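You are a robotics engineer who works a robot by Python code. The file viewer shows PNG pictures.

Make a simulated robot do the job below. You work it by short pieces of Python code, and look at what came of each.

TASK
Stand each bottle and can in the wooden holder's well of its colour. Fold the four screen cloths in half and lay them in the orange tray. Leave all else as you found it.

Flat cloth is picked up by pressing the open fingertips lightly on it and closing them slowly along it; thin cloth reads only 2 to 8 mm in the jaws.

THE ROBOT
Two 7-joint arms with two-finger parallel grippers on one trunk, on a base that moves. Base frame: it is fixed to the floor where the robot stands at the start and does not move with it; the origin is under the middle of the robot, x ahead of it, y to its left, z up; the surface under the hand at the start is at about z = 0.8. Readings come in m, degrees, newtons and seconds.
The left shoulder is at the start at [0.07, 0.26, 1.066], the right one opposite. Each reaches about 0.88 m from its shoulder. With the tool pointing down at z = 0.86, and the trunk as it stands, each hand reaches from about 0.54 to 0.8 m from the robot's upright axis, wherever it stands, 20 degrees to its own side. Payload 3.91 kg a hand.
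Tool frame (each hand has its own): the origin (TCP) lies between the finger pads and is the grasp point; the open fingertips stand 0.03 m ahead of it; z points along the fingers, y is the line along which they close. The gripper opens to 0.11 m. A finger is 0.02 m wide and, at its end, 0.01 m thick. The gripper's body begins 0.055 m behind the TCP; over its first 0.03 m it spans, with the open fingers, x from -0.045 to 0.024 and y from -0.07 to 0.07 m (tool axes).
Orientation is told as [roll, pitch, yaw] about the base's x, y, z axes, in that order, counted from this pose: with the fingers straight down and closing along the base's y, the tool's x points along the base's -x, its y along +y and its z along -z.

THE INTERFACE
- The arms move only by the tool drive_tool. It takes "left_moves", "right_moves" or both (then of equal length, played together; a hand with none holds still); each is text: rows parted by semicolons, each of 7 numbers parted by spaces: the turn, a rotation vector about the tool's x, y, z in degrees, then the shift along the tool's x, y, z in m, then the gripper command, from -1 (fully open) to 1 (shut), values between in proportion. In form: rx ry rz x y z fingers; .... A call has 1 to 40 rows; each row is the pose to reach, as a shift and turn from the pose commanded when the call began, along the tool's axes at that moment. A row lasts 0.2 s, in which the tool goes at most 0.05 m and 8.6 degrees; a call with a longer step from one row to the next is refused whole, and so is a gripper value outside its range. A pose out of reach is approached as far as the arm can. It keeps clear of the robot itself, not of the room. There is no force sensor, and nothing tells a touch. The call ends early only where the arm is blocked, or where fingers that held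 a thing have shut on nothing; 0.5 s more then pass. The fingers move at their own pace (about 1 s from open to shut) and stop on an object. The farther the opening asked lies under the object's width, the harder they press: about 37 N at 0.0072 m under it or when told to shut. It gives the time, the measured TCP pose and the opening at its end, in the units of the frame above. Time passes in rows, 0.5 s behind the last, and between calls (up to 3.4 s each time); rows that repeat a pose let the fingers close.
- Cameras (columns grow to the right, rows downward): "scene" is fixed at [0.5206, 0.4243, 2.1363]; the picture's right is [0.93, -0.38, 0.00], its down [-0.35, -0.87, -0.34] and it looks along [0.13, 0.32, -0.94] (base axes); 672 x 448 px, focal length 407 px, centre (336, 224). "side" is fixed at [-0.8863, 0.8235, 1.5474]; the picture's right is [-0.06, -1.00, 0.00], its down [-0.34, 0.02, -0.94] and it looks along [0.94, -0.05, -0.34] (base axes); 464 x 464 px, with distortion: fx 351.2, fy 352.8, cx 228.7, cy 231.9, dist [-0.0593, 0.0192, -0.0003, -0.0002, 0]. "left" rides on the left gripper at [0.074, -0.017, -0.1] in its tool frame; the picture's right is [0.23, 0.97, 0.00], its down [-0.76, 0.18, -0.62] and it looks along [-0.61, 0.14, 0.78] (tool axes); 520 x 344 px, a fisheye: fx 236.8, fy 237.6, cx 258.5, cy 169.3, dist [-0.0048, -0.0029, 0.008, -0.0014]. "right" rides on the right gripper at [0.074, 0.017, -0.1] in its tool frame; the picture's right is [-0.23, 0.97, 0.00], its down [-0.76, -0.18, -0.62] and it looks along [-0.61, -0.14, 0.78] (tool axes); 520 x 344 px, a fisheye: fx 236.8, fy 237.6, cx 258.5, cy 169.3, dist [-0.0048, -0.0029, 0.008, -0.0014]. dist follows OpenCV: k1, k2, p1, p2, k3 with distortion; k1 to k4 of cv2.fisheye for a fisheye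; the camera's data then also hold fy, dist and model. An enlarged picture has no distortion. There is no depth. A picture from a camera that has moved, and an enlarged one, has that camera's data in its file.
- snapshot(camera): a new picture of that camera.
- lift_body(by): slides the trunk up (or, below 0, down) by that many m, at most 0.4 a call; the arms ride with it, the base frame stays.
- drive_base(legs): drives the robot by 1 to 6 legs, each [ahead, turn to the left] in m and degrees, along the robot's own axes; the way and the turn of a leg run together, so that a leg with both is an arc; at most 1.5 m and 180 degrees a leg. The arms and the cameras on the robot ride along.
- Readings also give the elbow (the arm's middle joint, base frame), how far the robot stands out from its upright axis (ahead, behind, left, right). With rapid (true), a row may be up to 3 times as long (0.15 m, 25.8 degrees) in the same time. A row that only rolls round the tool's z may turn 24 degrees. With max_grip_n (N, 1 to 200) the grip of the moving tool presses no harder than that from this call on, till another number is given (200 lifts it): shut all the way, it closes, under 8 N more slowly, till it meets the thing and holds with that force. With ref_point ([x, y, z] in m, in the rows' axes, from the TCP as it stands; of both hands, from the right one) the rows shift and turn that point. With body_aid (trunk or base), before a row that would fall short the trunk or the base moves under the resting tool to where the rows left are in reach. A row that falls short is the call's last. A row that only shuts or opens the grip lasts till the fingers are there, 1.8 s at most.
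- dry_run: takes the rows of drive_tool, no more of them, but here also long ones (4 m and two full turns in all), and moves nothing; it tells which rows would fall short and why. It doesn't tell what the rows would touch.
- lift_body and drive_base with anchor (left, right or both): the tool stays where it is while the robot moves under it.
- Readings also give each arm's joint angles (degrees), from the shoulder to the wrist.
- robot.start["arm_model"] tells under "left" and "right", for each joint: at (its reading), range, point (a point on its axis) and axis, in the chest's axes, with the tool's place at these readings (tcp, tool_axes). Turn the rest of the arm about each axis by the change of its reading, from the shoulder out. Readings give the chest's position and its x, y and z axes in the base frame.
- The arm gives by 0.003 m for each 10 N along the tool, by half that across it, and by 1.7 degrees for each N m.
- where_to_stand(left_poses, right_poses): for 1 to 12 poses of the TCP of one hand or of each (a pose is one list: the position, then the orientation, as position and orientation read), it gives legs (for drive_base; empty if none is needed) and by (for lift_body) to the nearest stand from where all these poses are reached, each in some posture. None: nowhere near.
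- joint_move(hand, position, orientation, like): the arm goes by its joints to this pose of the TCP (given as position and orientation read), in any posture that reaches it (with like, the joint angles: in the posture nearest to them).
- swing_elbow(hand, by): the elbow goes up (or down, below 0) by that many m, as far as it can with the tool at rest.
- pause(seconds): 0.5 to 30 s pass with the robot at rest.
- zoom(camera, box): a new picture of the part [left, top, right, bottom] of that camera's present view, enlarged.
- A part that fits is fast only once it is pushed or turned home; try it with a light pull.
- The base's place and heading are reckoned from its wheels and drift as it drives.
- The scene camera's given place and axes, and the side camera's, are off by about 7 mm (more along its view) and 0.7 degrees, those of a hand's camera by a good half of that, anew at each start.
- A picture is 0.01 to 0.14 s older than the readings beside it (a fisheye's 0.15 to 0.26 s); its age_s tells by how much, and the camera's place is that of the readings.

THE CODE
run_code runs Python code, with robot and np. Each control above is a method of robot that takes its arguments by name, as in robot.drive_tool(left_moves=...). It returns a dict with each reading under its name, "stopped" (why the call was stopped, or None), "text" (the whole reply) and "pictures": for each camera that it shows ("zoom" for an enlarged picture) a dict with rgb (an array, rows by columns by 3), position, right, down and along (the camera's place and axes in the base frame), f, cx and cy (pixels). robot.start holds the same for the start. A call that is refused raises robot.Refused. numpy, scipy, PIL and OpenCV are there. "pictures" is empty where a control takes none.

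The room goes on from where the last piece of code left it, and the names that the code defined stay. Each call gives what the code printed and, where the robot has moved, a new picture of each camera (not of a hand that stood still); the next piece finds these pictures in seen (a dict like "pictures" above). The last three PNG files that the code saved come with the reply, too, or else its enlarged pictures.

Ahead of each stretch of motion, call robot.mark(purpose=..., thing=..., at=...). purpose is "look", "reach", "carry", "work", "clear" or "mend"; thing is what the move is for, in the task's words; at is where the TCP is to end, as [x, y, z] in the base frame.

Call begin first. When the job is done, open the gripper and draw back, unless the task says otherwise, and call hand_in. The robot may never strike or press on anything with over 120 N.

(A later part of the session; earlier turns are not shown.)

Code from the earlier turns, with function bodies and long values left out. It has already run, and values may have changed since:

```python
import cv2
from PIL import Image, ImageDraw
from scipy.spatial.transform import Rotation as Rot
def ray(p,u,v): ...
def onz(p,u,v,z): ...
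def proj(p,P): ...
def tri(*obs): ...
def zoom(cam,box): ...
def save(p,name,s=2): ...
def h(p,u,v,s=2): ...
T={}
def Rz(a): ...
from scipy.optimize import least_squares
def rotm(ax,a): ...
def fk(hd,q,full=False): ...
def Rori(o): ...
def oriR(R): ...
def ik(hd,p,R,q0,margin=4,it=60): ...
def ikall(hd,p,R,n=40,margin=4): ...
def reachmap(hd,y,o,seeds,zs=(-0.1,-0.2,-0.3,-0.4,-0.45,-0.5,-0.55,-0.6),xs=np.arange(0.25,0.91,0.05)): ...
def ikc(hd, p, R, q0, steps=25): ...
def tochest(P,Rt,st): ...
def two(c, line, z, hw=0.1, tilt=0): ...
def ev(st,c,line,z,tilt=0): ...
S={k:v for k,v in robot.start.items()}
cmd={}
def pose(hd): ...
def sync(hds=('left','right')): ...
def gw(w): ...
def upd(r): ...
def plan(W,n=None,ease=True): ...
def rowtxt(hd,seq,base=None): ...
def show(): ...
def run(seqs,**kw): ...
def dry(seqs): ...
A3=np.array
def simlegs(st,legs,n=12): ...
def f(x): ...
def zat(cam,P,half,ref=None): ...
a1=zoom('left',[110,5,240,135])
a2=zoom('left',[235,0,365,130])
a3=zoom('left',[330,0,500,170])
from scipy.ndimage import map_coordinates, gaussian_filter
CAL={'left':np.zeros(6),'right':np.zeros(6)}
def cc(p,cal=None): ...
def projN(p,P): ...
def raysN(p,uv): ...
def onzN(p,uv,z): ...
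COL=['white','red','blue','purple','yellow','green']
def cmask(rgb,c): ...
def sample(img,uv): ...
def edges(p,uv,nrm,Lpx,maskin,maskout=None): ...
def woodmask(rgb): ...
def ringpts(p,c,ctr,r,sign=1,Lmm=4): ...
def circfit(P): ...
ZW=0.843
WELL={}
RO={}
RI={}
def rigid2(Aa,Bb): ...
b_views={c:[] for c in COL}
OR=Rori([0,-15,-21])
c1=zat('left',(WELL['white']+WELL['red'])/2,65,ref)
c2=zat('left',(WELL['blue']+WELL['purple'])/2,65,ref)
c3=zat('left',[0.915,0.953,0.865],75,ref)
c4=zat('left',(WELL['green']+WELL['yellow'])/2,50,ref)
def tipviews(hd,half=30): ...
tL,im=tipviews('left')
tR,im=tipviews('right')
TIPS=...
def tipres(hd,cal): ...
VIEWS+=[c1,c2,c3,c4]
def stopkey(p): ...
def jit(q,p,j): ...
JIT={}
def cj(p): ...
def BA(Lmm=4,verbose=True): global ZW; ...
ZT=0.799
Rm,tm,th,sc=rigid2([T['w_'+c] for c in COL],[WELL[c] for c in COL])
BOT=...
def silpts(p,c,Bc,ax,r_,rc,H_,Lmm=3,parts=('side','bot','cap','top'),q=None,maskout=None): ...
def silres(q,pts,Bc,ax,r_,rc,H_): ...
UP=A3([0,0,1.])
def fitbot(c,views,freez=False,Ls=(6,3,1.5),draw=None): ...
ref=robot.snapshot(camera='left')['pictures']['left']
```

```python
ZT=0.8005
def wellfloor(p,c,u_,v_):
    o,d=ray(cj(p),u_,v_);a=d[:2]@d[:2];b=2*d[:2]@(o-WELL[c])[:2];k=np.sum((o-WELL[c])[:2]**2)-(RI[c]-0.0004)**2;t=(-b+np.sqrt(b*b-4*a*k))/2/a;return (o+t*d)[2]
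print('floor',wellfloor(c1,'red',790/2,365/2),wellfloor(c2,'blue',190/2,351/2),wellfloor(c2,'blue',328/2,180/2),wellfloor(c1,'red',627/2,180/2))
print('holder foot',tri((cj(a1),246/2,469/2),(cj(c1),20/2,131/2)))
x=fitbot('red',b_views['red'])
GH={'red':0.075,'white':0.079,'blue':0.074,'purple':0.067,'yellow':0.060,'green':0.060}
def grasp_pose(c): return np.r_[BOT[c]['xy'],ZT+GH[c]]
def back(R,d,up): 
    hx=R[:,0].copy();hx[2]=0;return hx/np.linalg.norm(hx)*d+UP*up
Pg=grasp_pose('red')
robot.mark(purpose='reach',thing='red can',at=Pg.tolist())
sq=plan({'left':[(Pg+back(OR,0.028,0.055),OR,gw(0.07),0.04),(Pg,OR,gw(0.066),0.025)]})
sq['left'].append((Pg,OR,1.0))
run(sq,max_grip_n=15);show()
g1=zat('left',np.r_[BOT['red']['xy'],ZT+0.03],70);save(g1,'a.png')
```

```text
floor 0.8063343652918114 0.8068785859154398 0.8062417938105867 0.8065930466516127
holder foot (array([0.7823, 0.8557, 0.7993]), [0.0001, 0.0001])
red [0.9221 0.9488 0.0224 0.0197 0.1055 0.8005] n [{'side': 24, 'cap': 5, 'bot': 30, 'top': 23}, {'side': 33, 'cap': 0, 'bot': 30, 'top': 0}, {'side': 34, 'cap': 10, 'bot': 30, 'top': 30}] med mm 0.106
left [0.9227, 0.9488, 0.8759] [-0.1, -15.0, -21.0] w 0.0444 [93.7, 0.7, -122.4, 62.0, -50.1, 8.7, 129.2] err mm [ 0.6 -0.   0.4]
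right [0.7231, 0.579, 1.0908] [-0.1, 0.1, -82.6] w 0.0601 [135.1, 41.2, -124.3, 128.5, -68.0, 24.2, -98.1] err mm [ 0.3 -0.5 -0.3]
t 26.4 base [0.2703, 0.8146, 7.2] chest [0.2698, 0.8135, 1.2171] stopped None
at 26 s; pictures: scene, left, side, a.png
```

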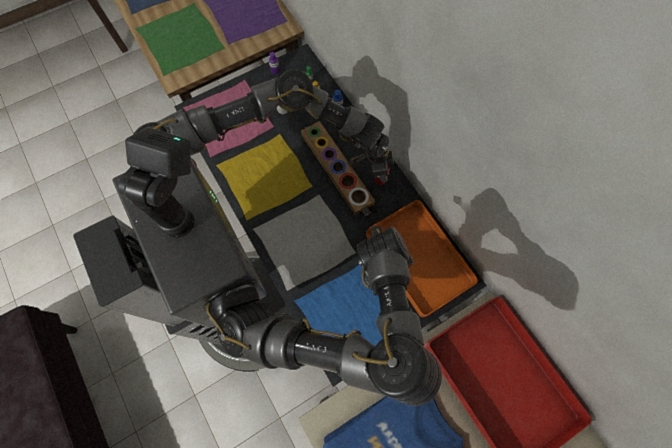

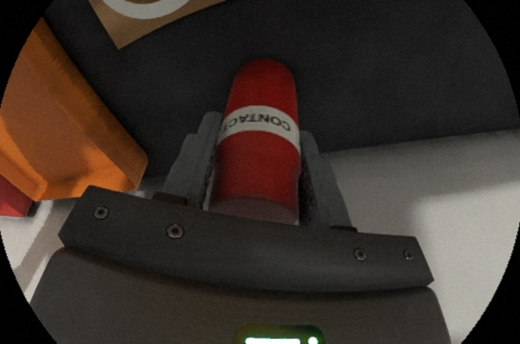

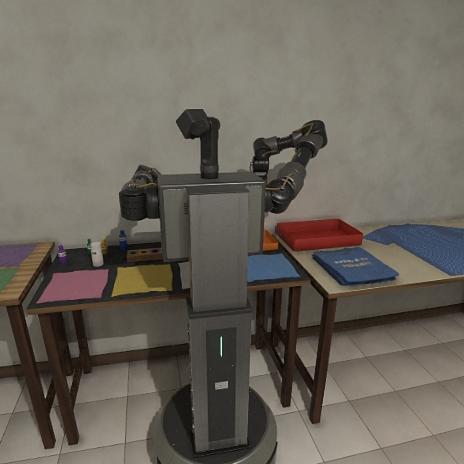

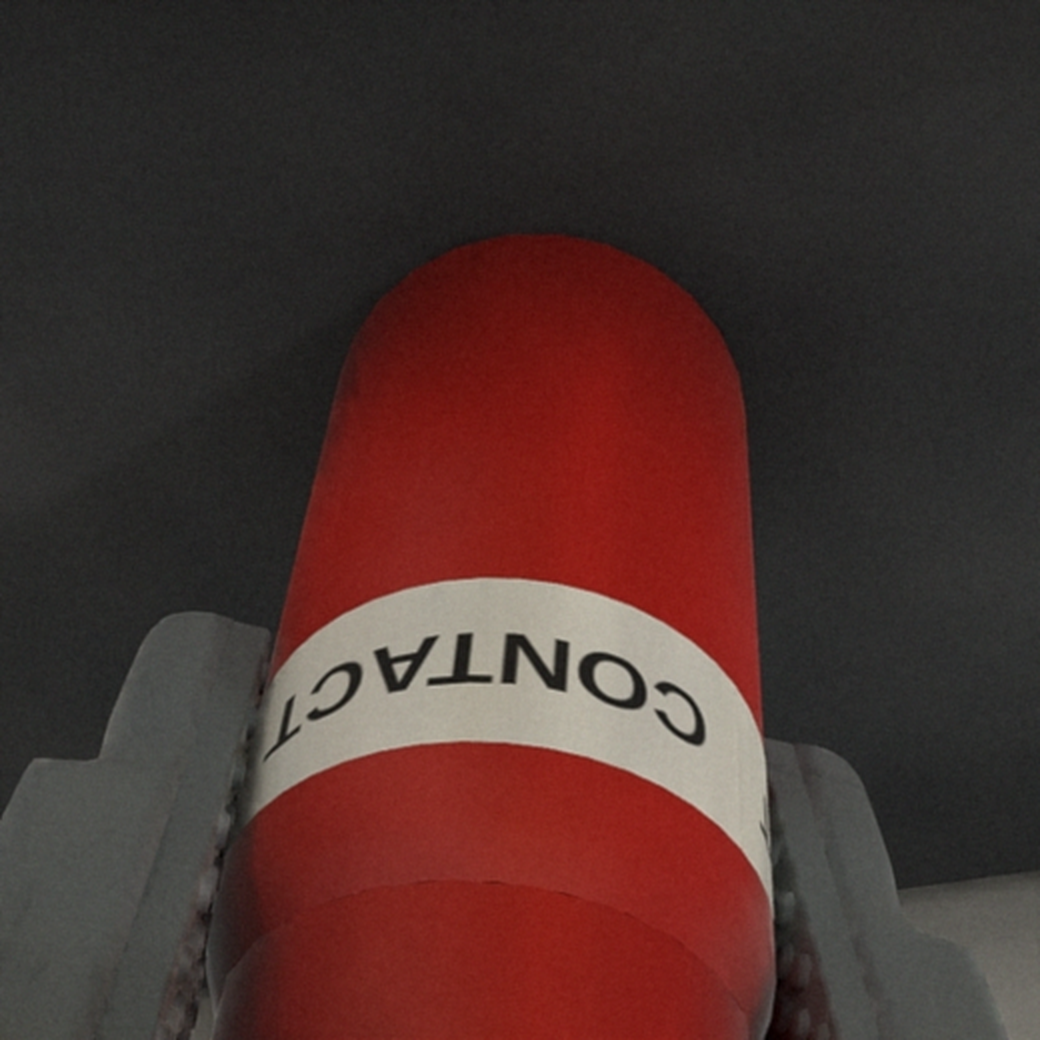

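```python
HELD={}
def fitheld(c,p,b0,ax0,Ls=(3,1.2),draw=None,sz=0.0004,stilt=0.012):
    b=BOT[c];q=cc(p);tp,tR_=p['tool'];Bc=b0.copy();ax=ax0.copy();r_=b['r']
    for Lmm in Ls:
        pt=silpts(p,c,Bc,ax,r_,b['rc'],b['H'],Lmm,('side','bot'),q)
        def un(x): a=ax0+A3([x[3],x[4],0]);return x[:3],a/np.linalg.norm(a)
        f=lambda x:np.r_[silres(q,pt,*un(x),x[5],b['rc'],b['H'])/2.5e-4,(x[2]-b0[2])/sz,x[3:5]/stilt,(x[5]-b['r'])/1e-4]
        s=least_squares(f,np.r_[Bc,0,0,r_],loss='soft_l1',x_scale=1e-3);Bc,ax=un(s.x);r_=s.x[5]
    HELD[c]=(tR_.T@(Bc-tp),tR_.T@ax)
    print(c,'base',Bc,'moved mm',np.round((Bc-b0)*1e3,2),'tilt deg',np.round(np.degrees(ax[:2]),2),'r',round(r_,5),'in tool',np.round(HELD[c][0]*1e3,2),{k:len(v) for k,v in pt.items()},'med',round(0.25*np.median(abs(s.fun[:-4])),3))
    return Bc,ax,pt
Bc,ax,_=fitheld('red',g1,np.r_[BOT['red']['xy'],ZT],UP)
ZF=0.8062
def tcp_for(c,base,R): return np.array(base)-R@HELD[c][0]
p0=cmd['left'][0];Ph=tcp_for('red',WELL['red']+UP*0.006,OR)
robot.mark(purpose='carry',thing='red can',at=tcp_for('red',np.r_[WELL['red'][:2],ZF],OR).tolist())
dd=Ph-p0
run(plan({'left':[(p0+A3([0.03*dd[0],0.03*dd[1],0.028]),OR,None,0.022),(p0+A3([0.5*dd[0],0.5*dd[1],0.056]),OR,None,0.035),(Ph+A3([-0.04*dd[0],-0.04*dd[1],0.012]),OR,None,0.03),(Ph,OR,None,0.012)]}));show()
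def hover_check(c,half=62,name='a.png'):
    tp,tR_=pose('left');b0=tp+tR_@HELD[c][0];ax0=tR_@HELD[c][1]
    z=zat('left',b0+UP*0.012,half);z['skip']=()
    Bc,ax,pt=fitheld(c,z,b0,ax0)
    q=cc(z);im=Image.fromarray(z['rgb']).resize((1040,1040),Image.LANCZOS);d=ImageDraw.Draw(im);obs=[]
    for k in COL:
        uv=ringpts(z,k,WELL[k],RO[k],1,2.0)
        if len(uv)>=8: obs.append((k,uv))
    for uv in list(pt.values())+[u_ for _,u_ in obs]:
        for a in uv*2+0.5: d.ellipse([a[0]-1.5,a[1]-1.5,a[0]+1.5,a[1]+1.5],fill='cyan')
    im.save(name)
    f=lambda x:np.r_[np.concatenate([(np.linalg.norm(onzN(q,uv,ZW+x[2])[:,:2]-WELL[k][:2]-x[:2],axis=1)-RO[k])/2.5e-4*(1 if k==c else 0.4) for k,uv in obs]),x[2]/5e-4]
    s=least_squares(f,np.zeros(3),loss='soft_l1',x_scale=1e-3);Wc=WELL[c]+s.x
    print('rings',[(k,len(uv)) for k,uv in obs],'shift mm',np.round(s.x*1e3,2),'med',round(0.25*np.median(abs(s.fun)),3))
    err=Wc-Bc;print('well - base mm',np.round(err*1e3,2),'| tcp - cmd mm',np.round((tp-cmd['left'][0])*1e3,2))
    return z,err,ax
hz,err,ax=hover_check('red')
```

```text
red base [0.9232 0.9485 0.8005] moved mm [ 1.06 -0.32  0.03] tilt deg [ 0.02 -0.13] r 0.0224 in tool [18.97  0.   72.95] {'side': 33, 'bot': 30} med 0.037
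left [0.8045, 0.9752, 0.9106] [0.0, -15.0, -21.0] w 0.0444 [101.4, 14.3, -119.2, 100.9, -54.0, -6.5, 147.0] err mm [ 0.8 -0.  -0. ]
right [0.7235, 0.5791, 1.0907] [-0.1, 0.1, -82.6] w 0.0601 [135.2, 41.2, -124.2, 128.5, -68.0, 24.4, -98.2] err mm [ 0.7 -0.4 -0.4]
t 28.5 base [0.2703, 0.8146, 7.2] chest [0.2702, 0.8136, 1.2159] stopped None
red base [0.8042 0.9751 0.835 ] moved mm [-0.84  0.08 -0.25] tilt deg [2.55 0.3 ] r 0.02191 in tool [19.82 -0.22 72.98] {'side': 14, 'bot': 16} med 0.082
rings [('white', 19), ('red', 48)] shift mm [ 0.34  0.15 -1.67] med 0.027
well - base mm [ 0.39  0.12 -7.4 ] | tcp - cmd mm [ 0.79 -0.05 -0.02]
at 29 s; pictures: scene, left, side, a.png
```

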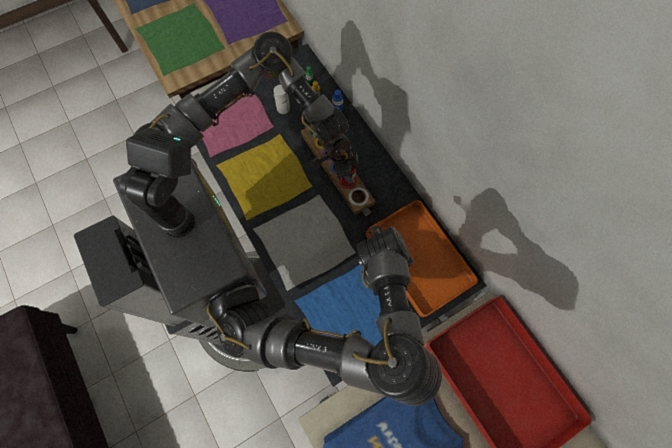

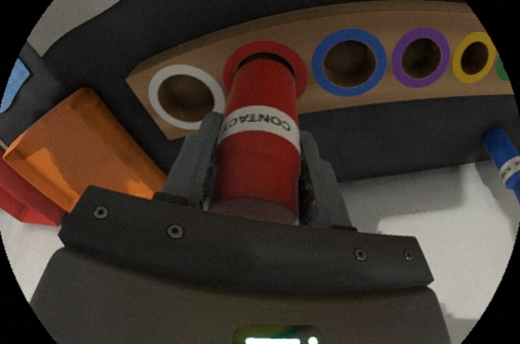

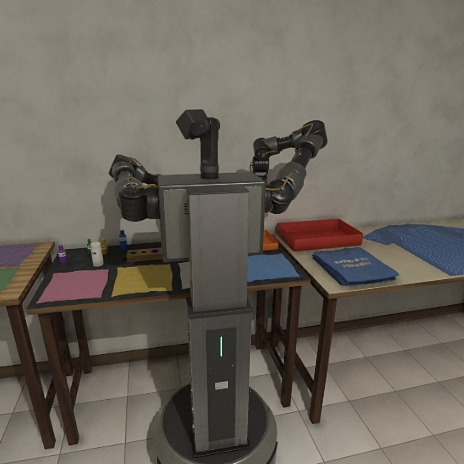

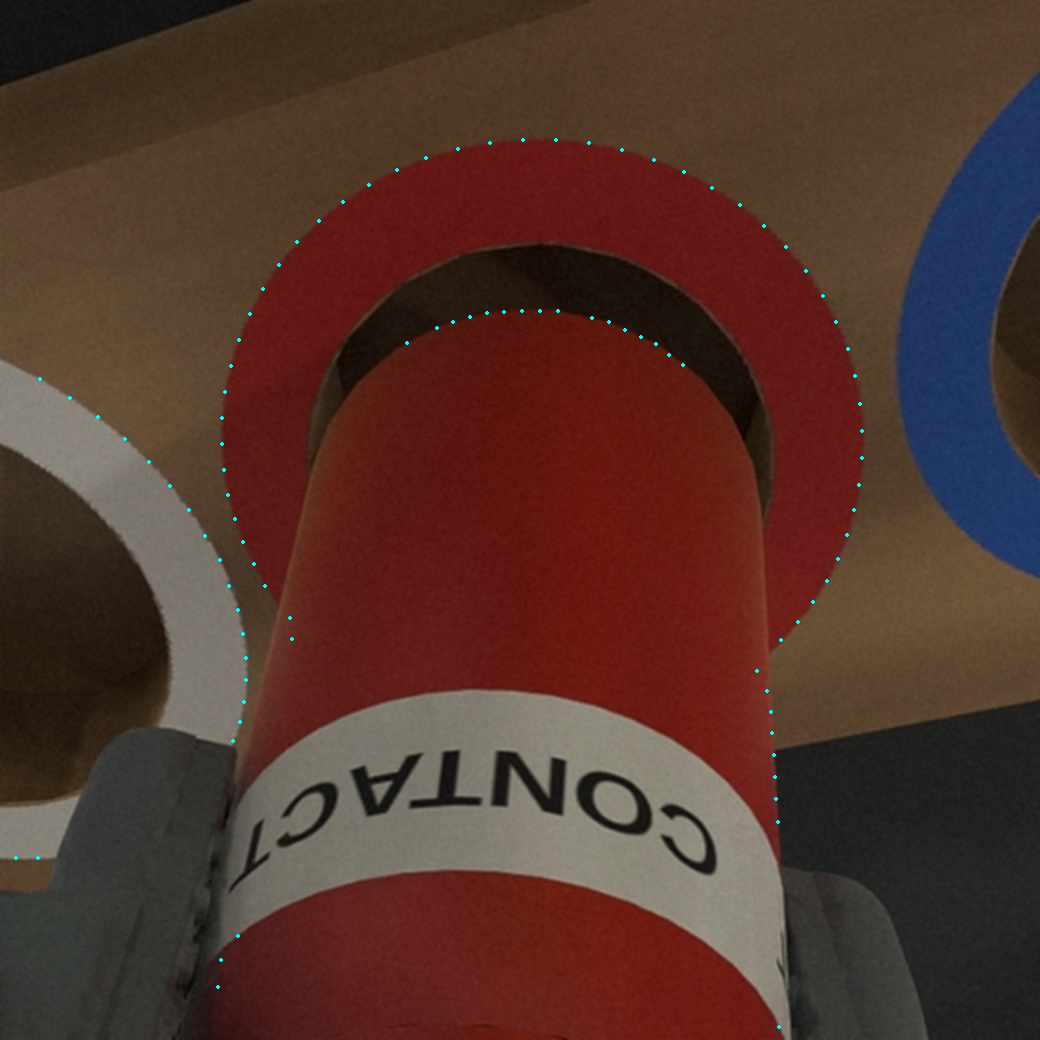

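```python
ref=robot.snapshot(camera='left')['pictures']['left']
d1=zat('left',(WELL['blue']+WELL['purple'])/2,75,ref);d2=zat('left',WELL['white'],55,ref);d3=zat('left',(WELL['yellow']+WELL['green'])/2,45,ref)
VIEWS+=[hz,d1,d2,d3];BA(3)
def slip(pa,pb,c):
    # warp pb into pa's pixels (same camera, both pinhole) and compare the label area by ECC
    s=pa['f']/pb['f'];M=np.float32([[s,0,pa['cx']-s*pb['cx']],[0,s,pa['cy']-s*pb['cy']]])
    ga=pa['rgb'][...,1].astype(np.float32);gb=cv2.warpAffine(pb['rgb'][...,1].astype(np.float32),M,(520,520))
    tp,tR_=pa['tool'];b0=tp+tR_@HELD[c][0];q=cc(pa);e1=q['position']-b0;e1[2]=0;e1/=np.linalg.norm(e1);e2=np.cross(UP,e1);b=BOT[c]
    P=np.array([b0+b['r']*(np.cos(t)*e1+np.sin(t)*e2)+UP*hh*b['H'] for hh in(0.25,0.68) for t in np.radians(np.linspace(-45,45,7))])
    m=np.zeros((520,520),np.uint8);cv2.fillConvexPoly(m,cv2.convexHull(projN(q,P).astype(np.int32)),1)
    W_=np.eye(2,3,dtype=np.float32);cco,W_=cv2.findTransformECC(ga,gb,W_,cv2.MOTION_TRANSLATION,(3,100,1e-5),m,5)
    mm=W_[:,2]*0.13/pa['f']*1e3;print('slip in hand mm (right,down)',np.round(mm,2),'corr',round(cco,3));return mm
slip(g1,hz,'red')
for c in('red','blue'): fitbot(c,b_views[c],True)
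```

```text
cal mm [-0.8848  0.3489  3.4517] deg [ 0.2842  0.1877 -0.0943] ZW 0.8271 sd [0.5215 0.4577 0.852  1.4486 1.4085 2.9822 1.0998 0.9299 0.6195] n 24 rms mm 0.06836887203789996
white [0.8162 0.9043 0.8271] 0.0353
red [0.8052 0.9748 0.8271] 0.0326
blue [0.7951 1.04   0.8271] 0.0295
purple [0.7858 1.1001 0.8271] 0.0276
yellow [0.777  1.1564 0.8271] 0.0255
green [0.769  1.208  0.8271] 0.023
jit [[-0.25, 0.38, -0.29, 0.01, 0.07, 0.07], [-0.21, -0.22, 0.85, -0.01, 0.01, 0.04], [0.45, -0.17, -0.56, -0.02, -0.06, -0.11]] tips [ 0.3627  0.1532 -0.153  -0.6046 -0.3105  0.3039]
slip in hand mm (right,down) [ 0.02 -0.  ] corr 0.997
red [0.9236 0.9485 0.0225 0.0198 0.106  0.7984] n [{'side': 24, 'cap': 5, 'bot': 30, 'top': 23}, {'side': 33, 'cap': 0, 'bot': 30, 'top': 0}, {'side': 34, 'cap': 10, 'bot': 30, 'top': 30}] med mm 0.098
blue [0.895  1.2853 0.0195 0.0112 0.1062 0.7982] n [{'side': 33, 'cap': 10, 'bot': 30, 'top': 30}, {'side': 33, 'cap': 10, 'bot': 30, 'top': 8}] med mm 0.097
at 29 s; pictures: 061_zoom.png, 062_zoom.png, 063_zoom.png
```

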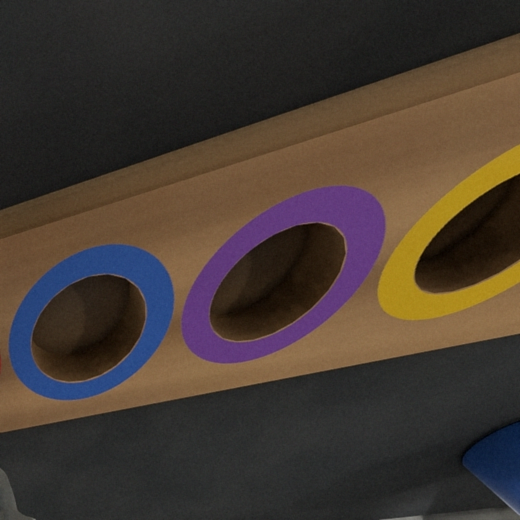

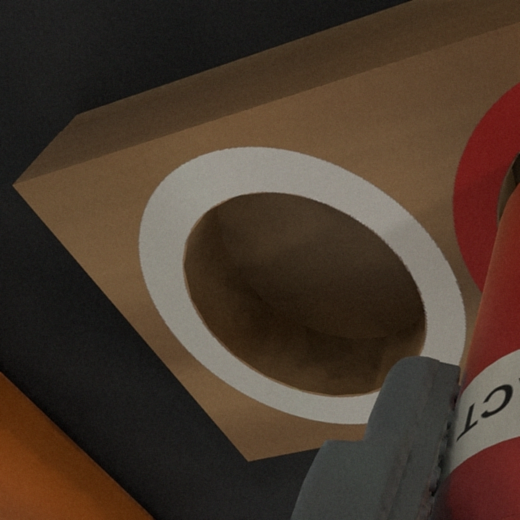

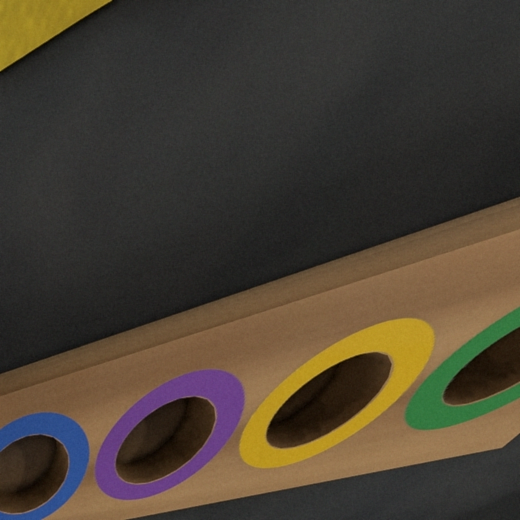

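```python
ZT=0.7983;ZF=ZW-0.0228
Bc,ax,_=fitheld('red',g1,np.r_[BOT['red']['xy'],ZT],UP,sz=0.0008)
def well_off(c,zs,name=None):
    obs=[]
    for z in zs:
        for k in COL:
            if k in PLACED: continue
            uv=ringpts(z,k,WELL[k],RO[k],1,2.2)
            if len(uv)>=10: obs.append((cc(z),k,uv))
    f=lambda x:np.r_[np.concatenate([(np.linalg.norm(onzN(q,uv,ZW+x[2])[:,:2]-WELL[k][:2]-x[:2],axis=1)-RO[k])/2.5e-4*(1 if k==c else 0.4) for q,k,uv in obs]),x[2]/5e-4]
    s=least_squares(f,np.zeros(3),loss='soft_l1',x_scale=1e-3);Wc=WELL[c]+s.x
    tp,tR_=zs[0]['tool'];Bc=tp+tR_@HELD[c][0];err=Wc-Bc
    print('rings',[(k,len(uv)) for _,k,uv in obs],'shift mm',np.round(s.x*1e3,2),'med',round(0.25*np.median(abs(s.fun)),3))
    print('well - foot mm',np.round(err*1e3,2),'| tcp - cmd mm',np.round((tp-cmd['left'][0])*1e3,2),'axis deg',np.round(np.degrees((tR_@HELD[c][1])[:2]),2))
    if name:
        z=zs[0];q=cc(z);im=Image.fromarray(z['rgb']).resize((1040,1040),Image.LANCZOS);d=ImageDraw.Draw(im);th=np.linspace(0,2*np.pi,48);e=np.c_[np.cos(th),np.sin(th),0*th]
        for P,col in((Bc+BOT[c]['r']*e,'cyan'),(Wc+RO[c]*e,'magenta'),(np.r_[Bc[:2],Wc[2]]+BOT[c]['r']*e,'yellow')):
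            for a in projN(q,P)*2+0.5: d.ellipse([a[0]-1.5,a[1]-1.5,a[0]+1.5,a[1]+1.5],fill=col)
        im.save(name)
    return err
PLACED=[]
err=well_off('red',[hz,d1,d2],'a.png')
```

```text
red base [0.9241 0.9483 0.7991] moved mm [ 0.56 -0.21  0.75] tilt deg [-0.1  -0.15] r 0.02258 in tool [18.43  0.21 74.62] {'side': 33, 'bot': 30} med 0.038
rings [('white', 19), ('red', 48), ('blue', 27), ('purple', 29), ('yellow', 39), ('white', 61), ('red', 16)] shift mm [ 0.2   0.25 -0.77] med 0.026
well - foot mm [-0.61  0.23 -7.46] | tcp - cmd mm [ 0.79 -0.05 -0.02] axis deg [-0.13 -0.24]
at 29 s; pictures: a.png
```

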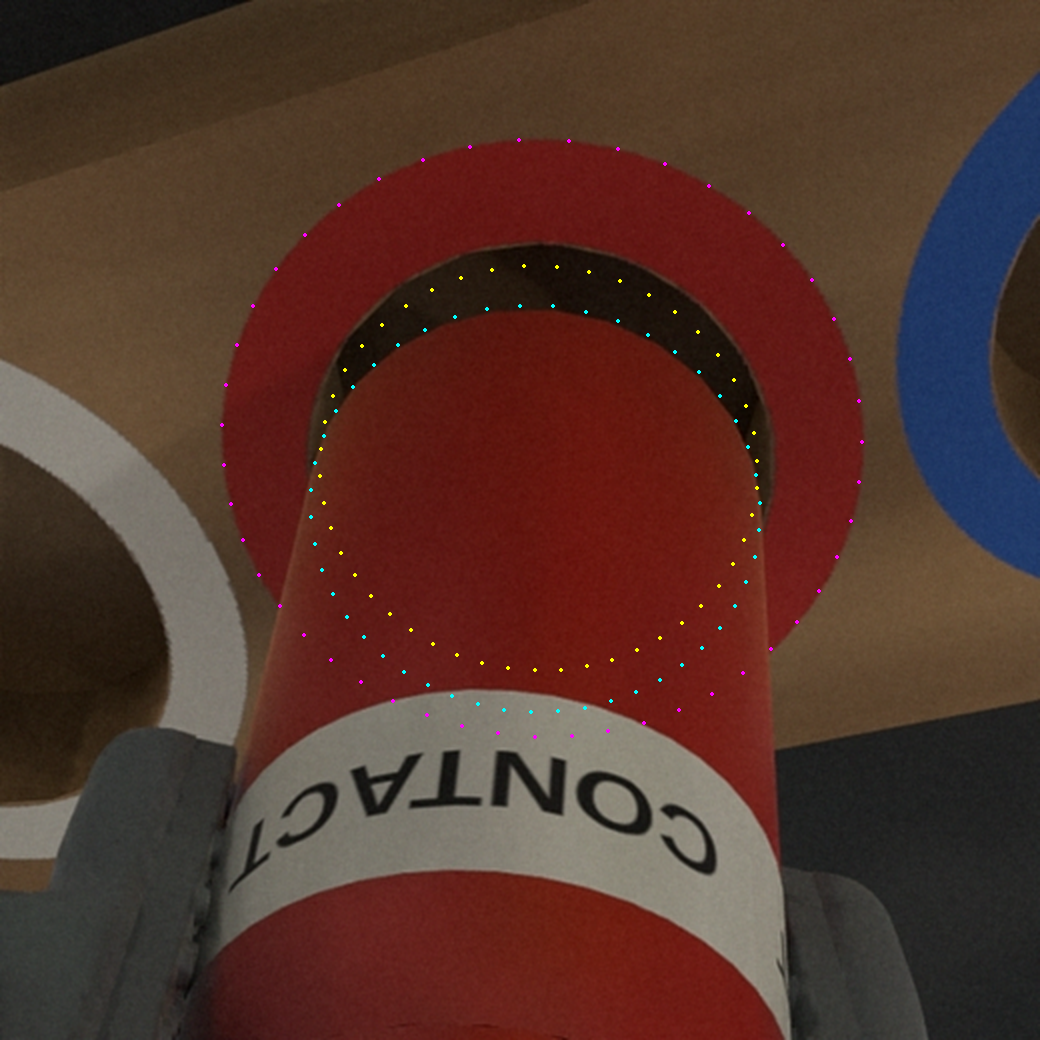

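```python
def insert(c,err):
    p0,R=cmd['left'];sh=A3([err[0],err[1],0]);dz=err[2]-0.0228
    sq=[(p0+sh+UP*z_,R,1.0) for z_ in(err[2]*0.3,err[2]*0.7,err[2]-0.001,err[2]-0.006,err[2]-0.013,err[2]-0.0195,dz)]
    run({'left':sq});show()
def seat_check(c,g,name='a.png'):
    tp,tR_=pose('left');b0=tp+tR_@HELD[c][0];z=zat('left',b0+UP*0.03,62);slip(g,z,c);print('foot',b0,'well',WELL[c],'floor',ZF);save(z,name,1);return z
insert('red',err);sz=seat_check('red',g1)
```

```text
left [0.8037, 0.9756, 0.8838] [0.0, -15.2, -21.0] w 0.0444 [98.0, 14.0, -120.0, 99.1, -52.6, -9.0, 145.2] err mm [0.6 0.1 3.4]
right [0.7222, 0.5792, 1.0913] [0.0, 0.1, -82.6] w 0.0601 [135.2, 41.2, -124.2, 128.5, -68.0, 24.4, -98.2] err mm [-0.6 -0.3  0.2]
t 30.2 base [0.2703, 0.8146, 7.2] chest [0.2687, 0.8136, 1.2161] stopped None
slip in hand mm (right,down) [0.09 0.13] corr 0.997
foot [0.8054 0.9752 0.807 ] well [0.8052 0.9748 0.8271] floor 0.8042603208330285
at 30 s; pictures: scene, left, side, a.png
```

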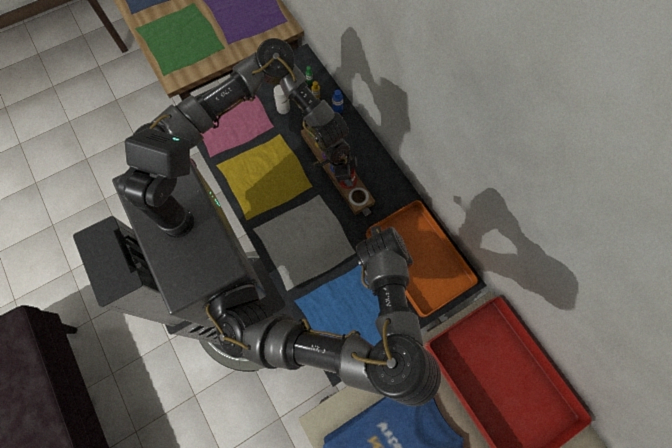

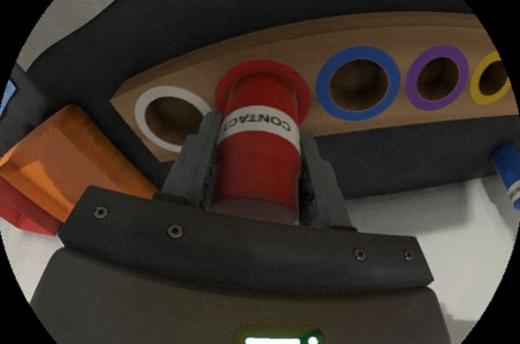

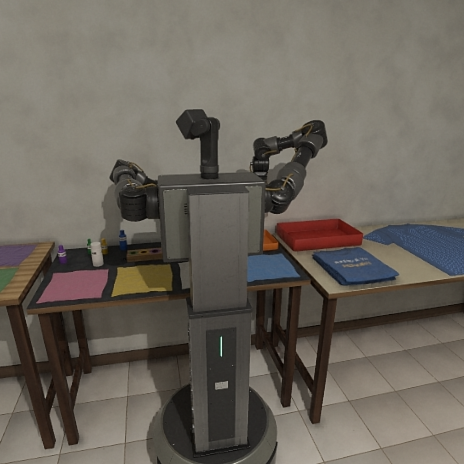

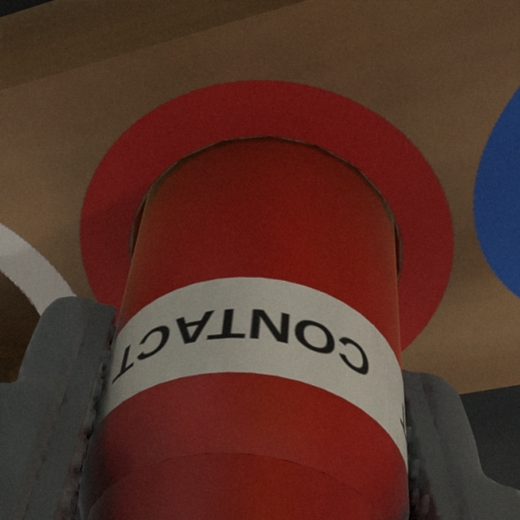

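```python
ZF=0.807;DEP=0.0203;PLACED.append('red')
ref=robot.snapshot(camera='left')['pictures']['left']
print([ (c,np.round(proj(ref,np.r_[BOT[c]['xy'],0.85]))) for c in COL])
for c in('white','yellow','green'): fitbot(c,b_views[c])
fitbot('blue',b_views['blue'])
def simil(Aa,Bb):
    a=np.array([p[0]+1j*p[1] for p in Aa]);b=np.array([p[0]+1j*p[1] for p in Bb]);M=np.c_[a,np.ones(len(a))];k=np.linalg.lstsq(M,b,rcond=None)[0];print('res mm',np.round(abs(M@k-b)*1e3,1),abs(k[0]))
    return lambda p:(lambda w:A3([w.real,w.imag]))(k[0]*(p[0]+1j*p[1])+k[1])
cs=['white','yellow','green','blue']
F2H=simil([T['w_'+c] for c in COL]+[T[c+'_top'] for c in cs],[WELL[c] for c in COL]+[BOT[c]['xy'] for c in cs])
BOT['purple']['xy']=F2H(T['purple_top']);BOT['purple']['r']=0.0175;print(BOT['purple'])
def release(c,nxt_dir=None,extra=0.005):
    p0,R=cmd['left'];p0=p0.copy();p0[2]=pose('left')[0][2];w=2*BOT[c]['r']+2*extra
    robot.mark(purpose='clear',thing=c+(' can' if c in('red','white') else ' bottle'),at=(p0+back(R,0.03,0.075)).tolist())
    return p0,R,w
def name(c): return c+(' can' if c in('red','white') else ' bottle')
def release_to(c,n,Rn,wn,via=(),look=None):
    p0,R,w=release(c)
    top=ZF+BOT[c]['H'];up=top+0.029+0.012-p0[2]
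    run({'left':[(p0,R,gw(w))]+[(p0+back(R,0.012*k*k,up*k),R,gw(w)) for k in(0.15,0.55,1.0)]})
    Pg=grasp_pose(n);robot.mark(purpose='reach',thing=name(n),at=Pg.tolist())
    upn=ZT+BOT[n]['H']+0.029+0.012-Pg[2]
    W=[(p,Rv,gw(wn),0.045) for p,Rv in via]+[(Pg+back(Rn,0.03,upn+0.012),Rn,gw(wn),0.045),(Pg+back(Rn,0.012,upn*0.55),Rn,gw(wn),0.022),(Pg,Rn,gw(wn),0.02)]
    sq=plan({'left':W});sq['left'].append((Pg,Rn,1.0));print(len(sq['left']),dry(sq))
    run(sq,max_grip_n=15);show()
release_to('red','white',OR,0.076,via=[(A3([0.745,1.10,0.985]),OR)])
def grip_view(c):
    z=zat('left',np.r_[BOT[c]['xy'],ZT+0.03],66);save(z,'a.png',1);fitheld(c,z,np.r_[BOT[c]['xy'],ZT+0.0007],UP,sz=0.0006);return z
g=grip_view('white')
```

```text
[('white', array([626.,  65.])), ('red', array([251., 210.])), ('blue', array([515., 179.])), ('purple', array([637., 105.])), ('yellow', array([568., 150.])), ('green', array([584., 152.]))]
white [0.7026 1.3705 0.0252 0.0231 0.111  0.7983] n [{'side': 33, 'cap': 10, 'bot': 18, 'top': 30}] med mm 0.055
yellow [0.8404 1.3731 0.0155 0.0091 0.0808 0.7983] n [{'side': 29, 'cap': 10, 'bot': 30, 'top': 30}] med mm 0.095
green [0.8432 1.4492 0.0128 0.0074 0.081  0.7983] n [{'side': 26, 'cap': 10, 'bot': 16, 'top': 30}] med mm 0.128
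blue [0.8949 1.2852 0.0195 0.0112 0.1062 0.7983] n [{'side': 33, 'cap': 10, 'bot': 30, 'top': 30}, {'side': 33, 'cap': 10, 'bot': 30, 'top': 3}] med mm 0.085
res mm [0.2 0.4 0.5 0.1 0.1 0.2 1.  0.5 0.5 0.1] 1.0172803696159307
{'xy': array([0.734 , 1.5542]), 'r': 0.0175, 'rc': 0.01, 'H': 0.093}
20 every row is in reach
left [0.7031, 1.3701, 0.8778] [0.0, -14.9, -21.0] w 0.0497 [100.5, 67.8, -123.4, 97.2, -51.1, 1.0, 90.4] err mm [ 0.5 -0.4  0.5]
right [0.7231, 0.5792, 1.0909] [-0.1, 0.1, -82.6] w 0.0601 [135.1, 41.2, -124.3, 128.5, -68.0, 24.3, -98.1] err mm [ 0.3 -0.3 -0.2]
t 37.4 base [0.2703, 0.8146, 7.2] chest [0.2698, 0.8138, 1.2167] stopped None
white base [0.7044 1.3692 0.7987] moved mm [ 1.78 -1.3  -0.29] tilt deg [2.24 0.54] r 0.02511 in tool [18.88 -0.41 76.82] {'side': 39, 'bot': 27} med 0.086
at 37 s; pictures: scene, left, side, a.png
```

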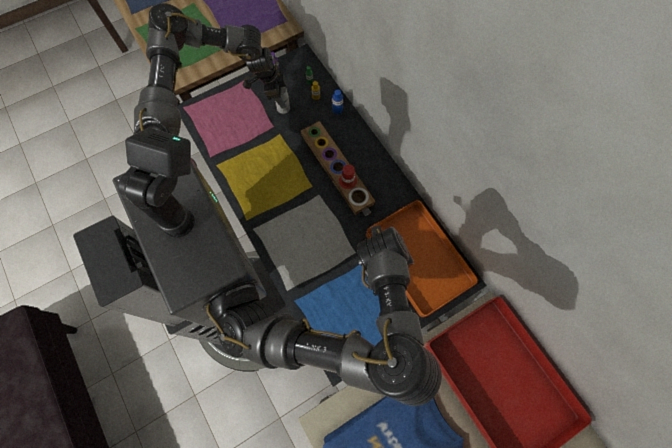

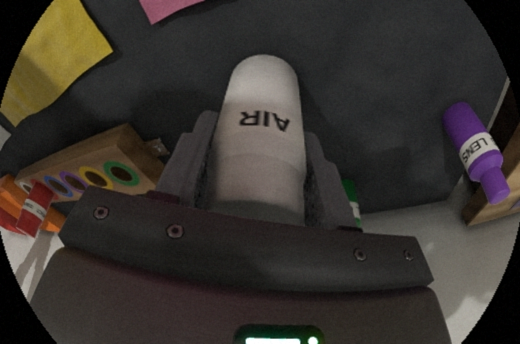

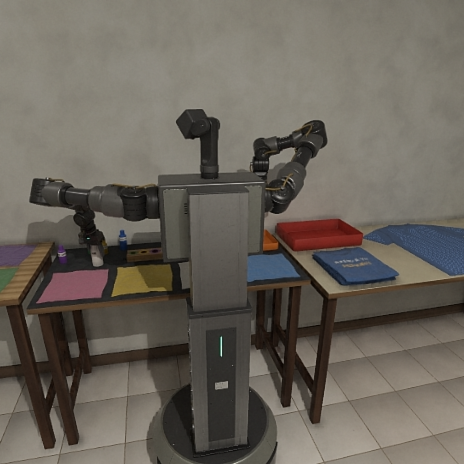

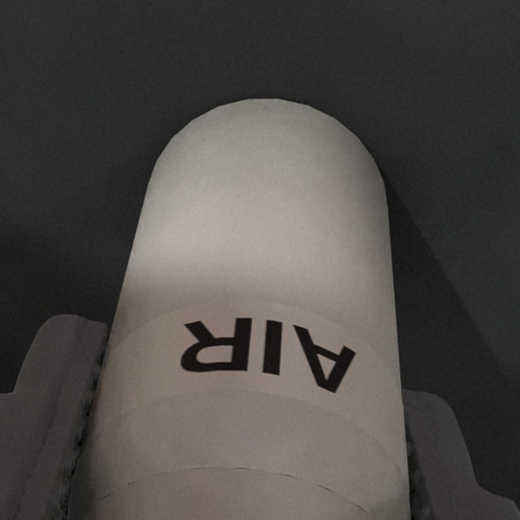

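```python
def gedges(p,uv,nrm,Lpx):
    img=gaussian_filter(p['rgb'].astype(float),(0.8,0.8,0));ts=np.arange(-Lpx,Lpx+0.01,0.25);out=[]
    for a,n in zip(uv,nrm):
        t=A3([-n[1],n[0]]);pts=a+ts[:,None]*n
        if pts.min()<3 or pts.max()>516: continue
        c=sum(sample(img,pts+k*t) for k in(-1.5,0,1.5))/3;gr=np.linalg.norm(c[4:]-c[:-4],axis=1);i=int(np.argmax(gr))
        if gr[i]<3.5 or i<3 or i>len(gr)-4: continue
        w=np.clip(gr[max(i-6,0):i+7]-0.5*gr[i],0,None);out.append(a+n*(w@ts[2:-2][max(i-6,0):i+7])/w.sum())
    return np.array(out).reshape(-1,2)
def heldpts(p,c,Bc,ax,r_,Lmm,q):
    o=q['position'];e1=o-Bc;e1=e1-ax*(e1@ax);dist=np.linalg.norm(e1);e1/=dist;e2=np.cross(ax,e1)
    def srch(P,Tn,N):
        uv=projN(q,P);t=projN(q,P+0.001*Tn)-uv;n=np.c_[-t[:,1],t[:,0]];n/=np.linalg.norm(n,axis=1)[:,None];d=(n*(projN(q,P+0.001*N)-uv)).sum(1);n*=np.sign(d)[:,None]
        return gedges(p,uv,n,np.ceil(Lmm*np.median(abs(d))+2))
    hs=np.linspace(0.003,GH[c]-0.036,20);a=np.arccos(r_/dist);L_=[]
    for s in(-1,1):
        N=np.cos(a)*e1+s*np.sin(a)*e2;L_.append(srch(Bc+r_*N+np.outer(hs,ax),np.tile(ax,(20,1)),np.tile(N,(20,1))))
    ths=np.radians(np.linspace(-65,65,36));N=np.outer(np.cos(ths),e1)+np.outer(np.sin(ths),e2)
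    return {'side':np.vstack(L_),'bot':srch(Bc+r_*N,np.cross(ax,N),N)}
def fitheld(c,p,b0,ax0,Ls=(3,1.2,0.7),draw='a.png',sz=0.0006,stilt=0.006):
    b=BOT[c];q=cc(p);tp,tR_=p['tool'];Bc=b0.copy();ax=ax0.copy();r_=b['r']
    for Lmm in Ls:
        pt=heldpts(p,c,Bc,ax,r_,Lmm,q)
        def un(x): a=ax0+A3([x[3],x[4],0]);return x[:3],a/np.linalg.norm(a)
        f=lambda x:np.r_[silres(q,pt,*un(x),x[5],b['rc'],b['H'])/2.5e-4,(x[2]-b0[2])/sz,x[3:5]/stilt,(x[5]-b['r'])/2e-4]
        s=least_squares(f,np.r_[Bc,0,0,r_],loss='soft_l1',x_scale=1e-3);Bc,ax=un(s.x);r_=s.x[5]
    HELD[c]=(tR_.T@(Bc-tp),tR_.T@ax)
    print(c,'base',Bc,'moved mm',np.round((Bc-b0)*1e3,2),'tilt deg',np.round(np.degrees(ax[:2]),2),'r',round(r_,5),'in tool',np.round(HELD[c][0]*1e3,2),{k:len(v) for k,v in pt.items()},'med',round(0.25*np.median(abs(s.fun[:-4])),3))
    if draw:
        im=Image.fromarray(p['rgb']);d=ImageDraw.Draw(im)
        for uv in pt.values():
            for a in uv: d.ellipse([a[0]-1,a[1]-1,a[0]+1,a[1]+1],fill='cyan')
        im.save(draw)
    return Bc,ax,pt
_=fitheld('red',g1,np.r_[BOT['red']['xy'],ZT+0.0007],UP,draw=None)
_=fitheld('white',g,np.r_[BOT['white']['xy'],ZT+0.0007],UP)
b_views['purple'].append(zat('left',np.r_[BOT['purple']['xy'],0.845],58));b_views['purple'].append(a3)
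fitbot('purple',b_views['purple'],draw='b.png')
```

```text
red base [0.9242 0.9483 0.7992] moved mm [ 0.59 -0.27  0.19] tilt deg [ 0.03 -0.16] r 0.0227 in tool [18.35  0.17 74.5 ] {'side': 40, 'bot': 36} med 0.02
white base [0.7047 1.3694 0.7991] moved mm [ 2.13 -1.04  0.07] tilt deg [ 0.12 -0.06] r 0.02524 in tool [18.57 -0.04 76.53] {'side': 40, 'bot': 36} med 0.022
purple [0.7353 1.5521 0.0165 0.0092 0.092  0.7983] n [{'side': 30, 'cap': 10, 'bot': 30, 'top': 27}, {'side': 26, 'cap': 5, 'bot': 23, 'top': 18}] med mm 0.552
at 37 s; pictures: a.png, b.png
```

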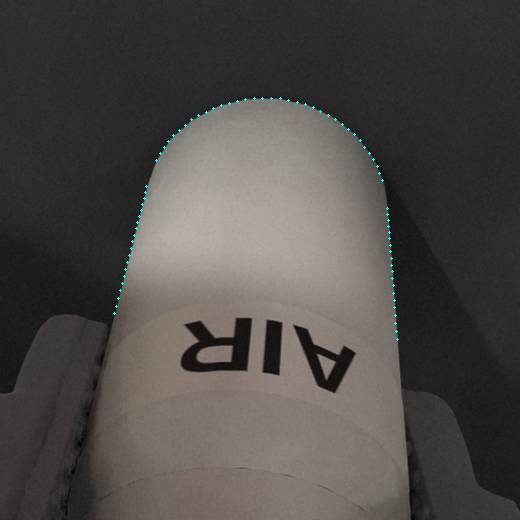

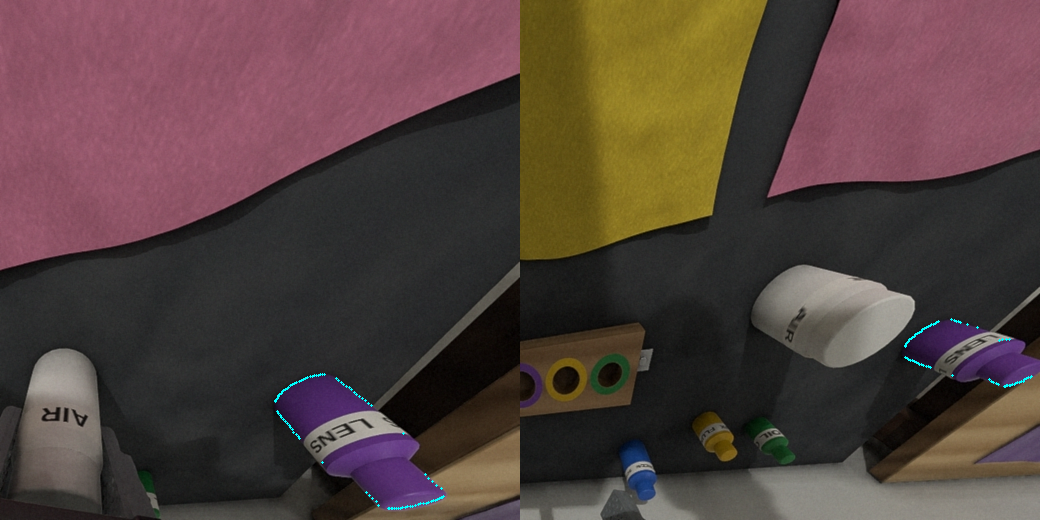

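```python
b_views['purple']=b_views['purple'][:1];BOT['purple']['r']=0.0175;fitbot('purple',b_views['purple'])
def carry(c,vias,R=None,hov=0.005):
    R=OR if R is None else R
    Ph=tcp_for(c,WELL[c]+UP*hov,R)+A3([-0.0005,0,0])
    robot.mark(purpose='carry',thing=name(c),at=tcp_for(c,np.r_[WELL[c][:2],ZF],R).tolist())
    W=[(tcp_for(c,b,Rv if Rv is not None else R),Rv if Rv is not None else R,None,v) for b,Rv,v in vias]+[(Ph+UP*0.012,R,None,0.028),(Ph,R,None,0.012)]
    sq=plan({'left':W});t=dry(sq);print(len(sq['left']),t)
    if 'every row' not in t: return
    run(sq);show()
def hover(c,g):
    tp,tR_=pose('left');ref=robot.snapshot(camera='left')['pictures']['left']
    z=zat('left',tp+tR_@HELD[c][0]+UP*0.012,62,ref);zs=[z];i=COL.index(c)
    if i<5: zs.append(zat('left',WELL[COL[i+1]] if COL[i+1] not in PLACED else (WELL['blue']+WELL['purple'])/2,60,ref))
    for k in zs: k['skip']=tuple(PLACED)
    slip(g,z,c);return zs,well_off(c,zs,'a.png')
b=np.r_[BOT['white']['xy'],ZT];w=WELL['white']
def lerp(a,b,t,z): p=a+(b-a)*t;p=p.copy();p[2]=z;return p
carry('white',[(lerp(b,w,0.01,0.83),None,0.025),(lerp(b,w,0.35,0.915),None,0.045),(lerp(b,w,0.8,0.938),None,0.045),(lerp(b,w,0.99,0.922),None,0.03),(lerp(b,w,1.002,0.885),None,0.025)])
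zs,err=hover('white',g)
```

```text
purple [0.7368 1.5529 0.0175 0.0102 0.0912 0.7983] n [{'side': 31, 'cap': 10, 'bot': 30, 'top': 30}] med mm 0.119
22 every row is in reach
left [0.8143, 0.9047, 0.9107] [0.0, -14.9, -21.0] w 0.0497 [98.0, 5.2, -113.3, 92.8, -59.4, -5.9, 149.1] err mm [ 0.4 -0.3 -0.1]
right [0.7232, 0.5789, 1.0908] [-0.1, 0.1, -82.6] w 0.0601 [135.2, 41.2, -124.2, 128.5, -68.0, 24.4, -98.2] err mm [ 0.4 -0.6 -0.3]
t 42.1 base [0.2703, 0.8146, 7.2] chest [0.2699, 0.8134, 1.2161] stopped None
slip in hand mm (right,down) [-0.06 -0.06] corr 0.85
rings [('purple', 12), ('yellow', 20)] shift mm [0.56 1.02 0.08] med 0.023
well - foot mm [ 0.81  1.27 -4.83] | tcp - cmd mm [ 0.38 -0.3  -0.09] axis deg [ 0.12 -0.06]
at 42 s; pictures: scene, left, side, a.png
```

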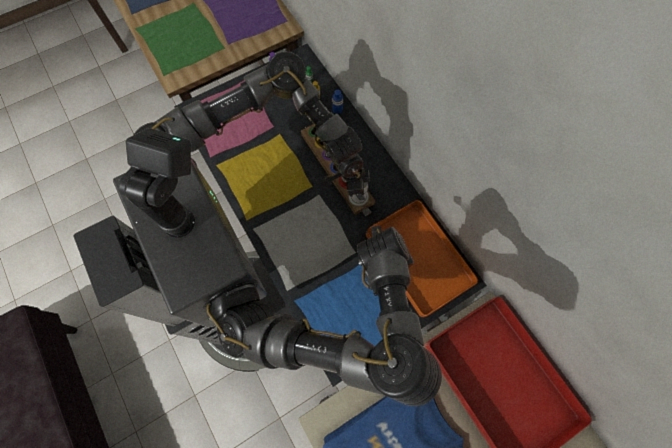

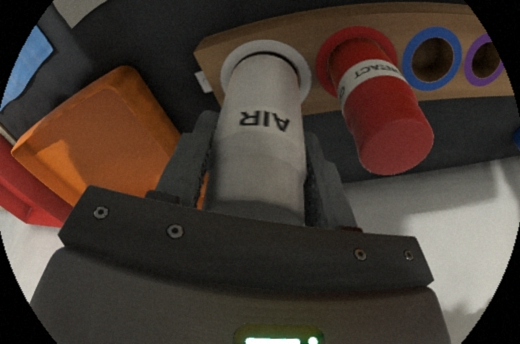

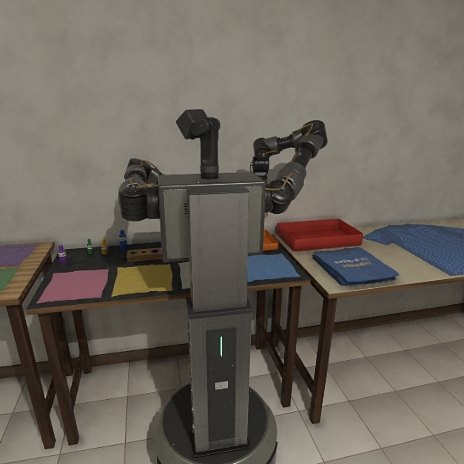

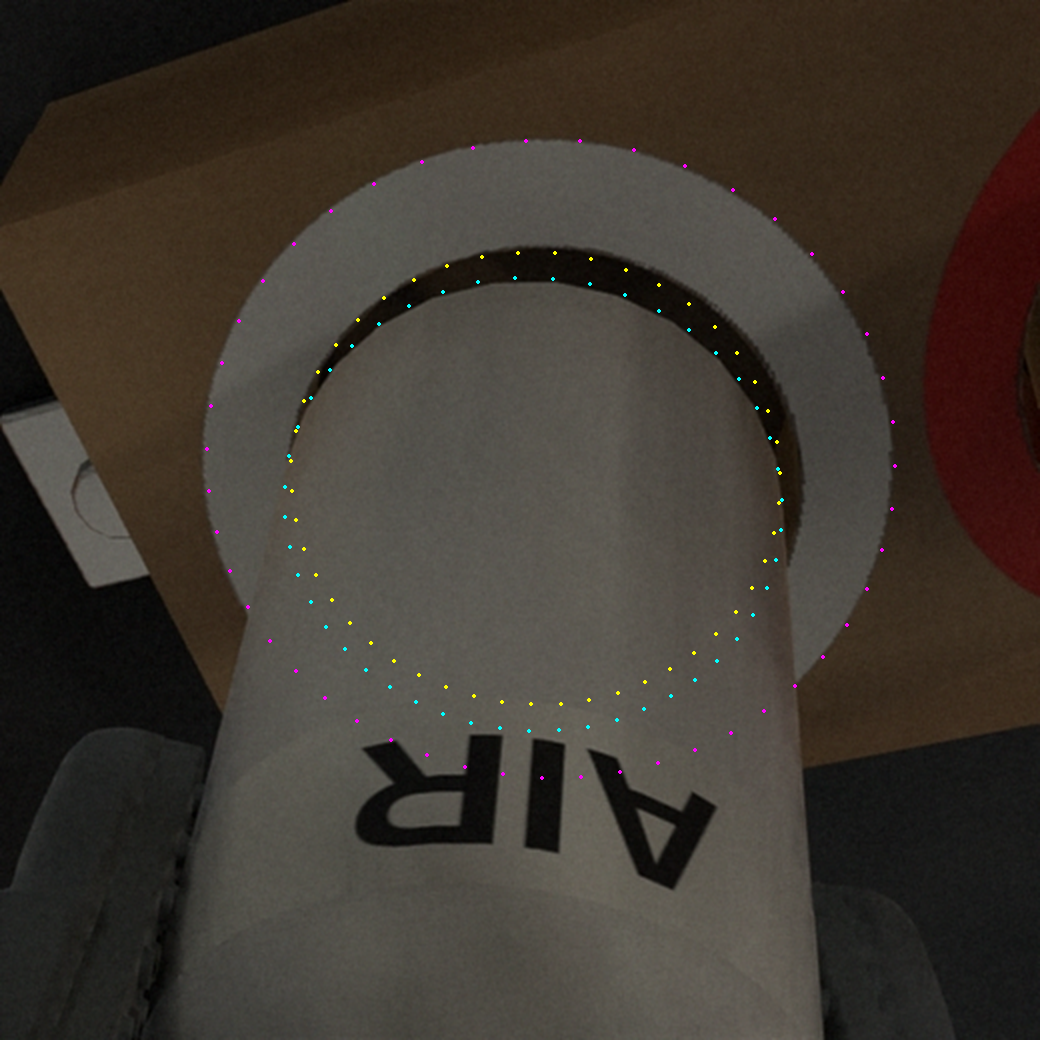

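```python
def well_off(c,zs,name=None):
    z=zs[0];q=cc(z);x=np.zeros(3);tp,tR_=z['tool'];Bc=tp+tR_@HELD[c][0]
    for Lmm in(2.2,0.9):
        ctr=WELL[c]+x;e1=q['position']-ctr;a0=np.arctan2(e1[1],e1[0]);th=a0+np.radians(np.linspace(-115,115,70));e=np.c_[np.cos(th),np.sin(th),0*th]
        uv=projN(q,ctr+RO[c]*e);t=projN(q,ctr+RO[c]*e+0.001*np.cross(UP,e))-uv;n=np.c_[-t[:,1],t[:,0]];n/=np.linalg.norm(n,axis=1)[:,None]
        pts=gedges(z,uv,n,np.ceil(Lmm*z['f']/0.165*1e-3+2));obs=[(q,c,pts)]
        for zz in zs[1:]:
            for k in COL:
                if k in PLACED or k==c: continue
                u2=ringpts(zz,k,WELL[k],RO[k],1,2.2)
                if len(u2)>=10: obs.append((cc(zz),k,u2))
        f=lambda x:np.r_[np.concatenate([(np.linalg.norm(onzN(q_,u_,ZW+x[2])[:,:2]-WELL[k][:2]-x[:2],axis=1)-RO[k])/2.5e-4*(1 if k==c else 0.3) for q_,k,u_ in obs]),x[2]/4e-4]
        s=least_squares(f,x,loss='soft_l1',x_scale=1e-3);x=s.x
    Wc=WELL[c]+x;err=Wc-Bc
    print('rings',[(k,len(uv)) for _,k,uv in obs],'shift mm',np.round(x*1e3,2),'med',round(0.25*np.median(abs(s.fun)),3))
    print('well - foot mm',np.round(err*1e3,2),'| tcp - cmd mm',np.round((tp-cmd['left'][0])*1e3,2),'axis deg',np.round(np.degrees((tR_@HELD[c][1])[:2]),2))
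    if name:
        im=Image.fromarray(np.clip(z['rgb']*1.5,0,255).astype(np.uint8)).resize((780,780),Image.LANCZOS);d=ImageDraw.Draw(im);th=np.linspace(0,2*np.pi,48);e=np.c_[np.cos(th),np.sin(th),0*th]
        for uv,col in((projN(q,Bc+BOT[c]['r']*e),'cyan'),(pts,'magenta'),(projN(q,np.r_[Bc[:2],Wc[2]]+BOT[c]['r']*e),'yellow')):
            for a in uv*1.5+0.25: d.ellipse([a[0]-1,a[1]-1,a[0]+1,a[1]+1],fill=col)
        im.save(name)
    return err
err=well_off('white',zs,'a.png')
def insert(c,err):
    p0,R=cmd['left'];sh=A3([err[0],err[1],0]);dz=err[2]-DEP
    sq=[(p0+sh+UP*z_,R,1.0) for z_ in(err[2]*0.25,err[2]*0.65,err[2]-0.001,err[2]-0.006,err[2]-0.013,err[2]-0.018,dz)]
    run({'left':sq});show()
```

```text
rings [('white', 70), ('purple', 12), ('yellow', 20)] shift mm [0.44 0.59 0.24] med 0.038
well - foot mm [ 0.69  0.84 -4.67] | tcp - cmd mm [ 0.38 -0.3  -0.09] axis deg [ 0.12 -0.06]
at 42 s; pictures: a.png
```

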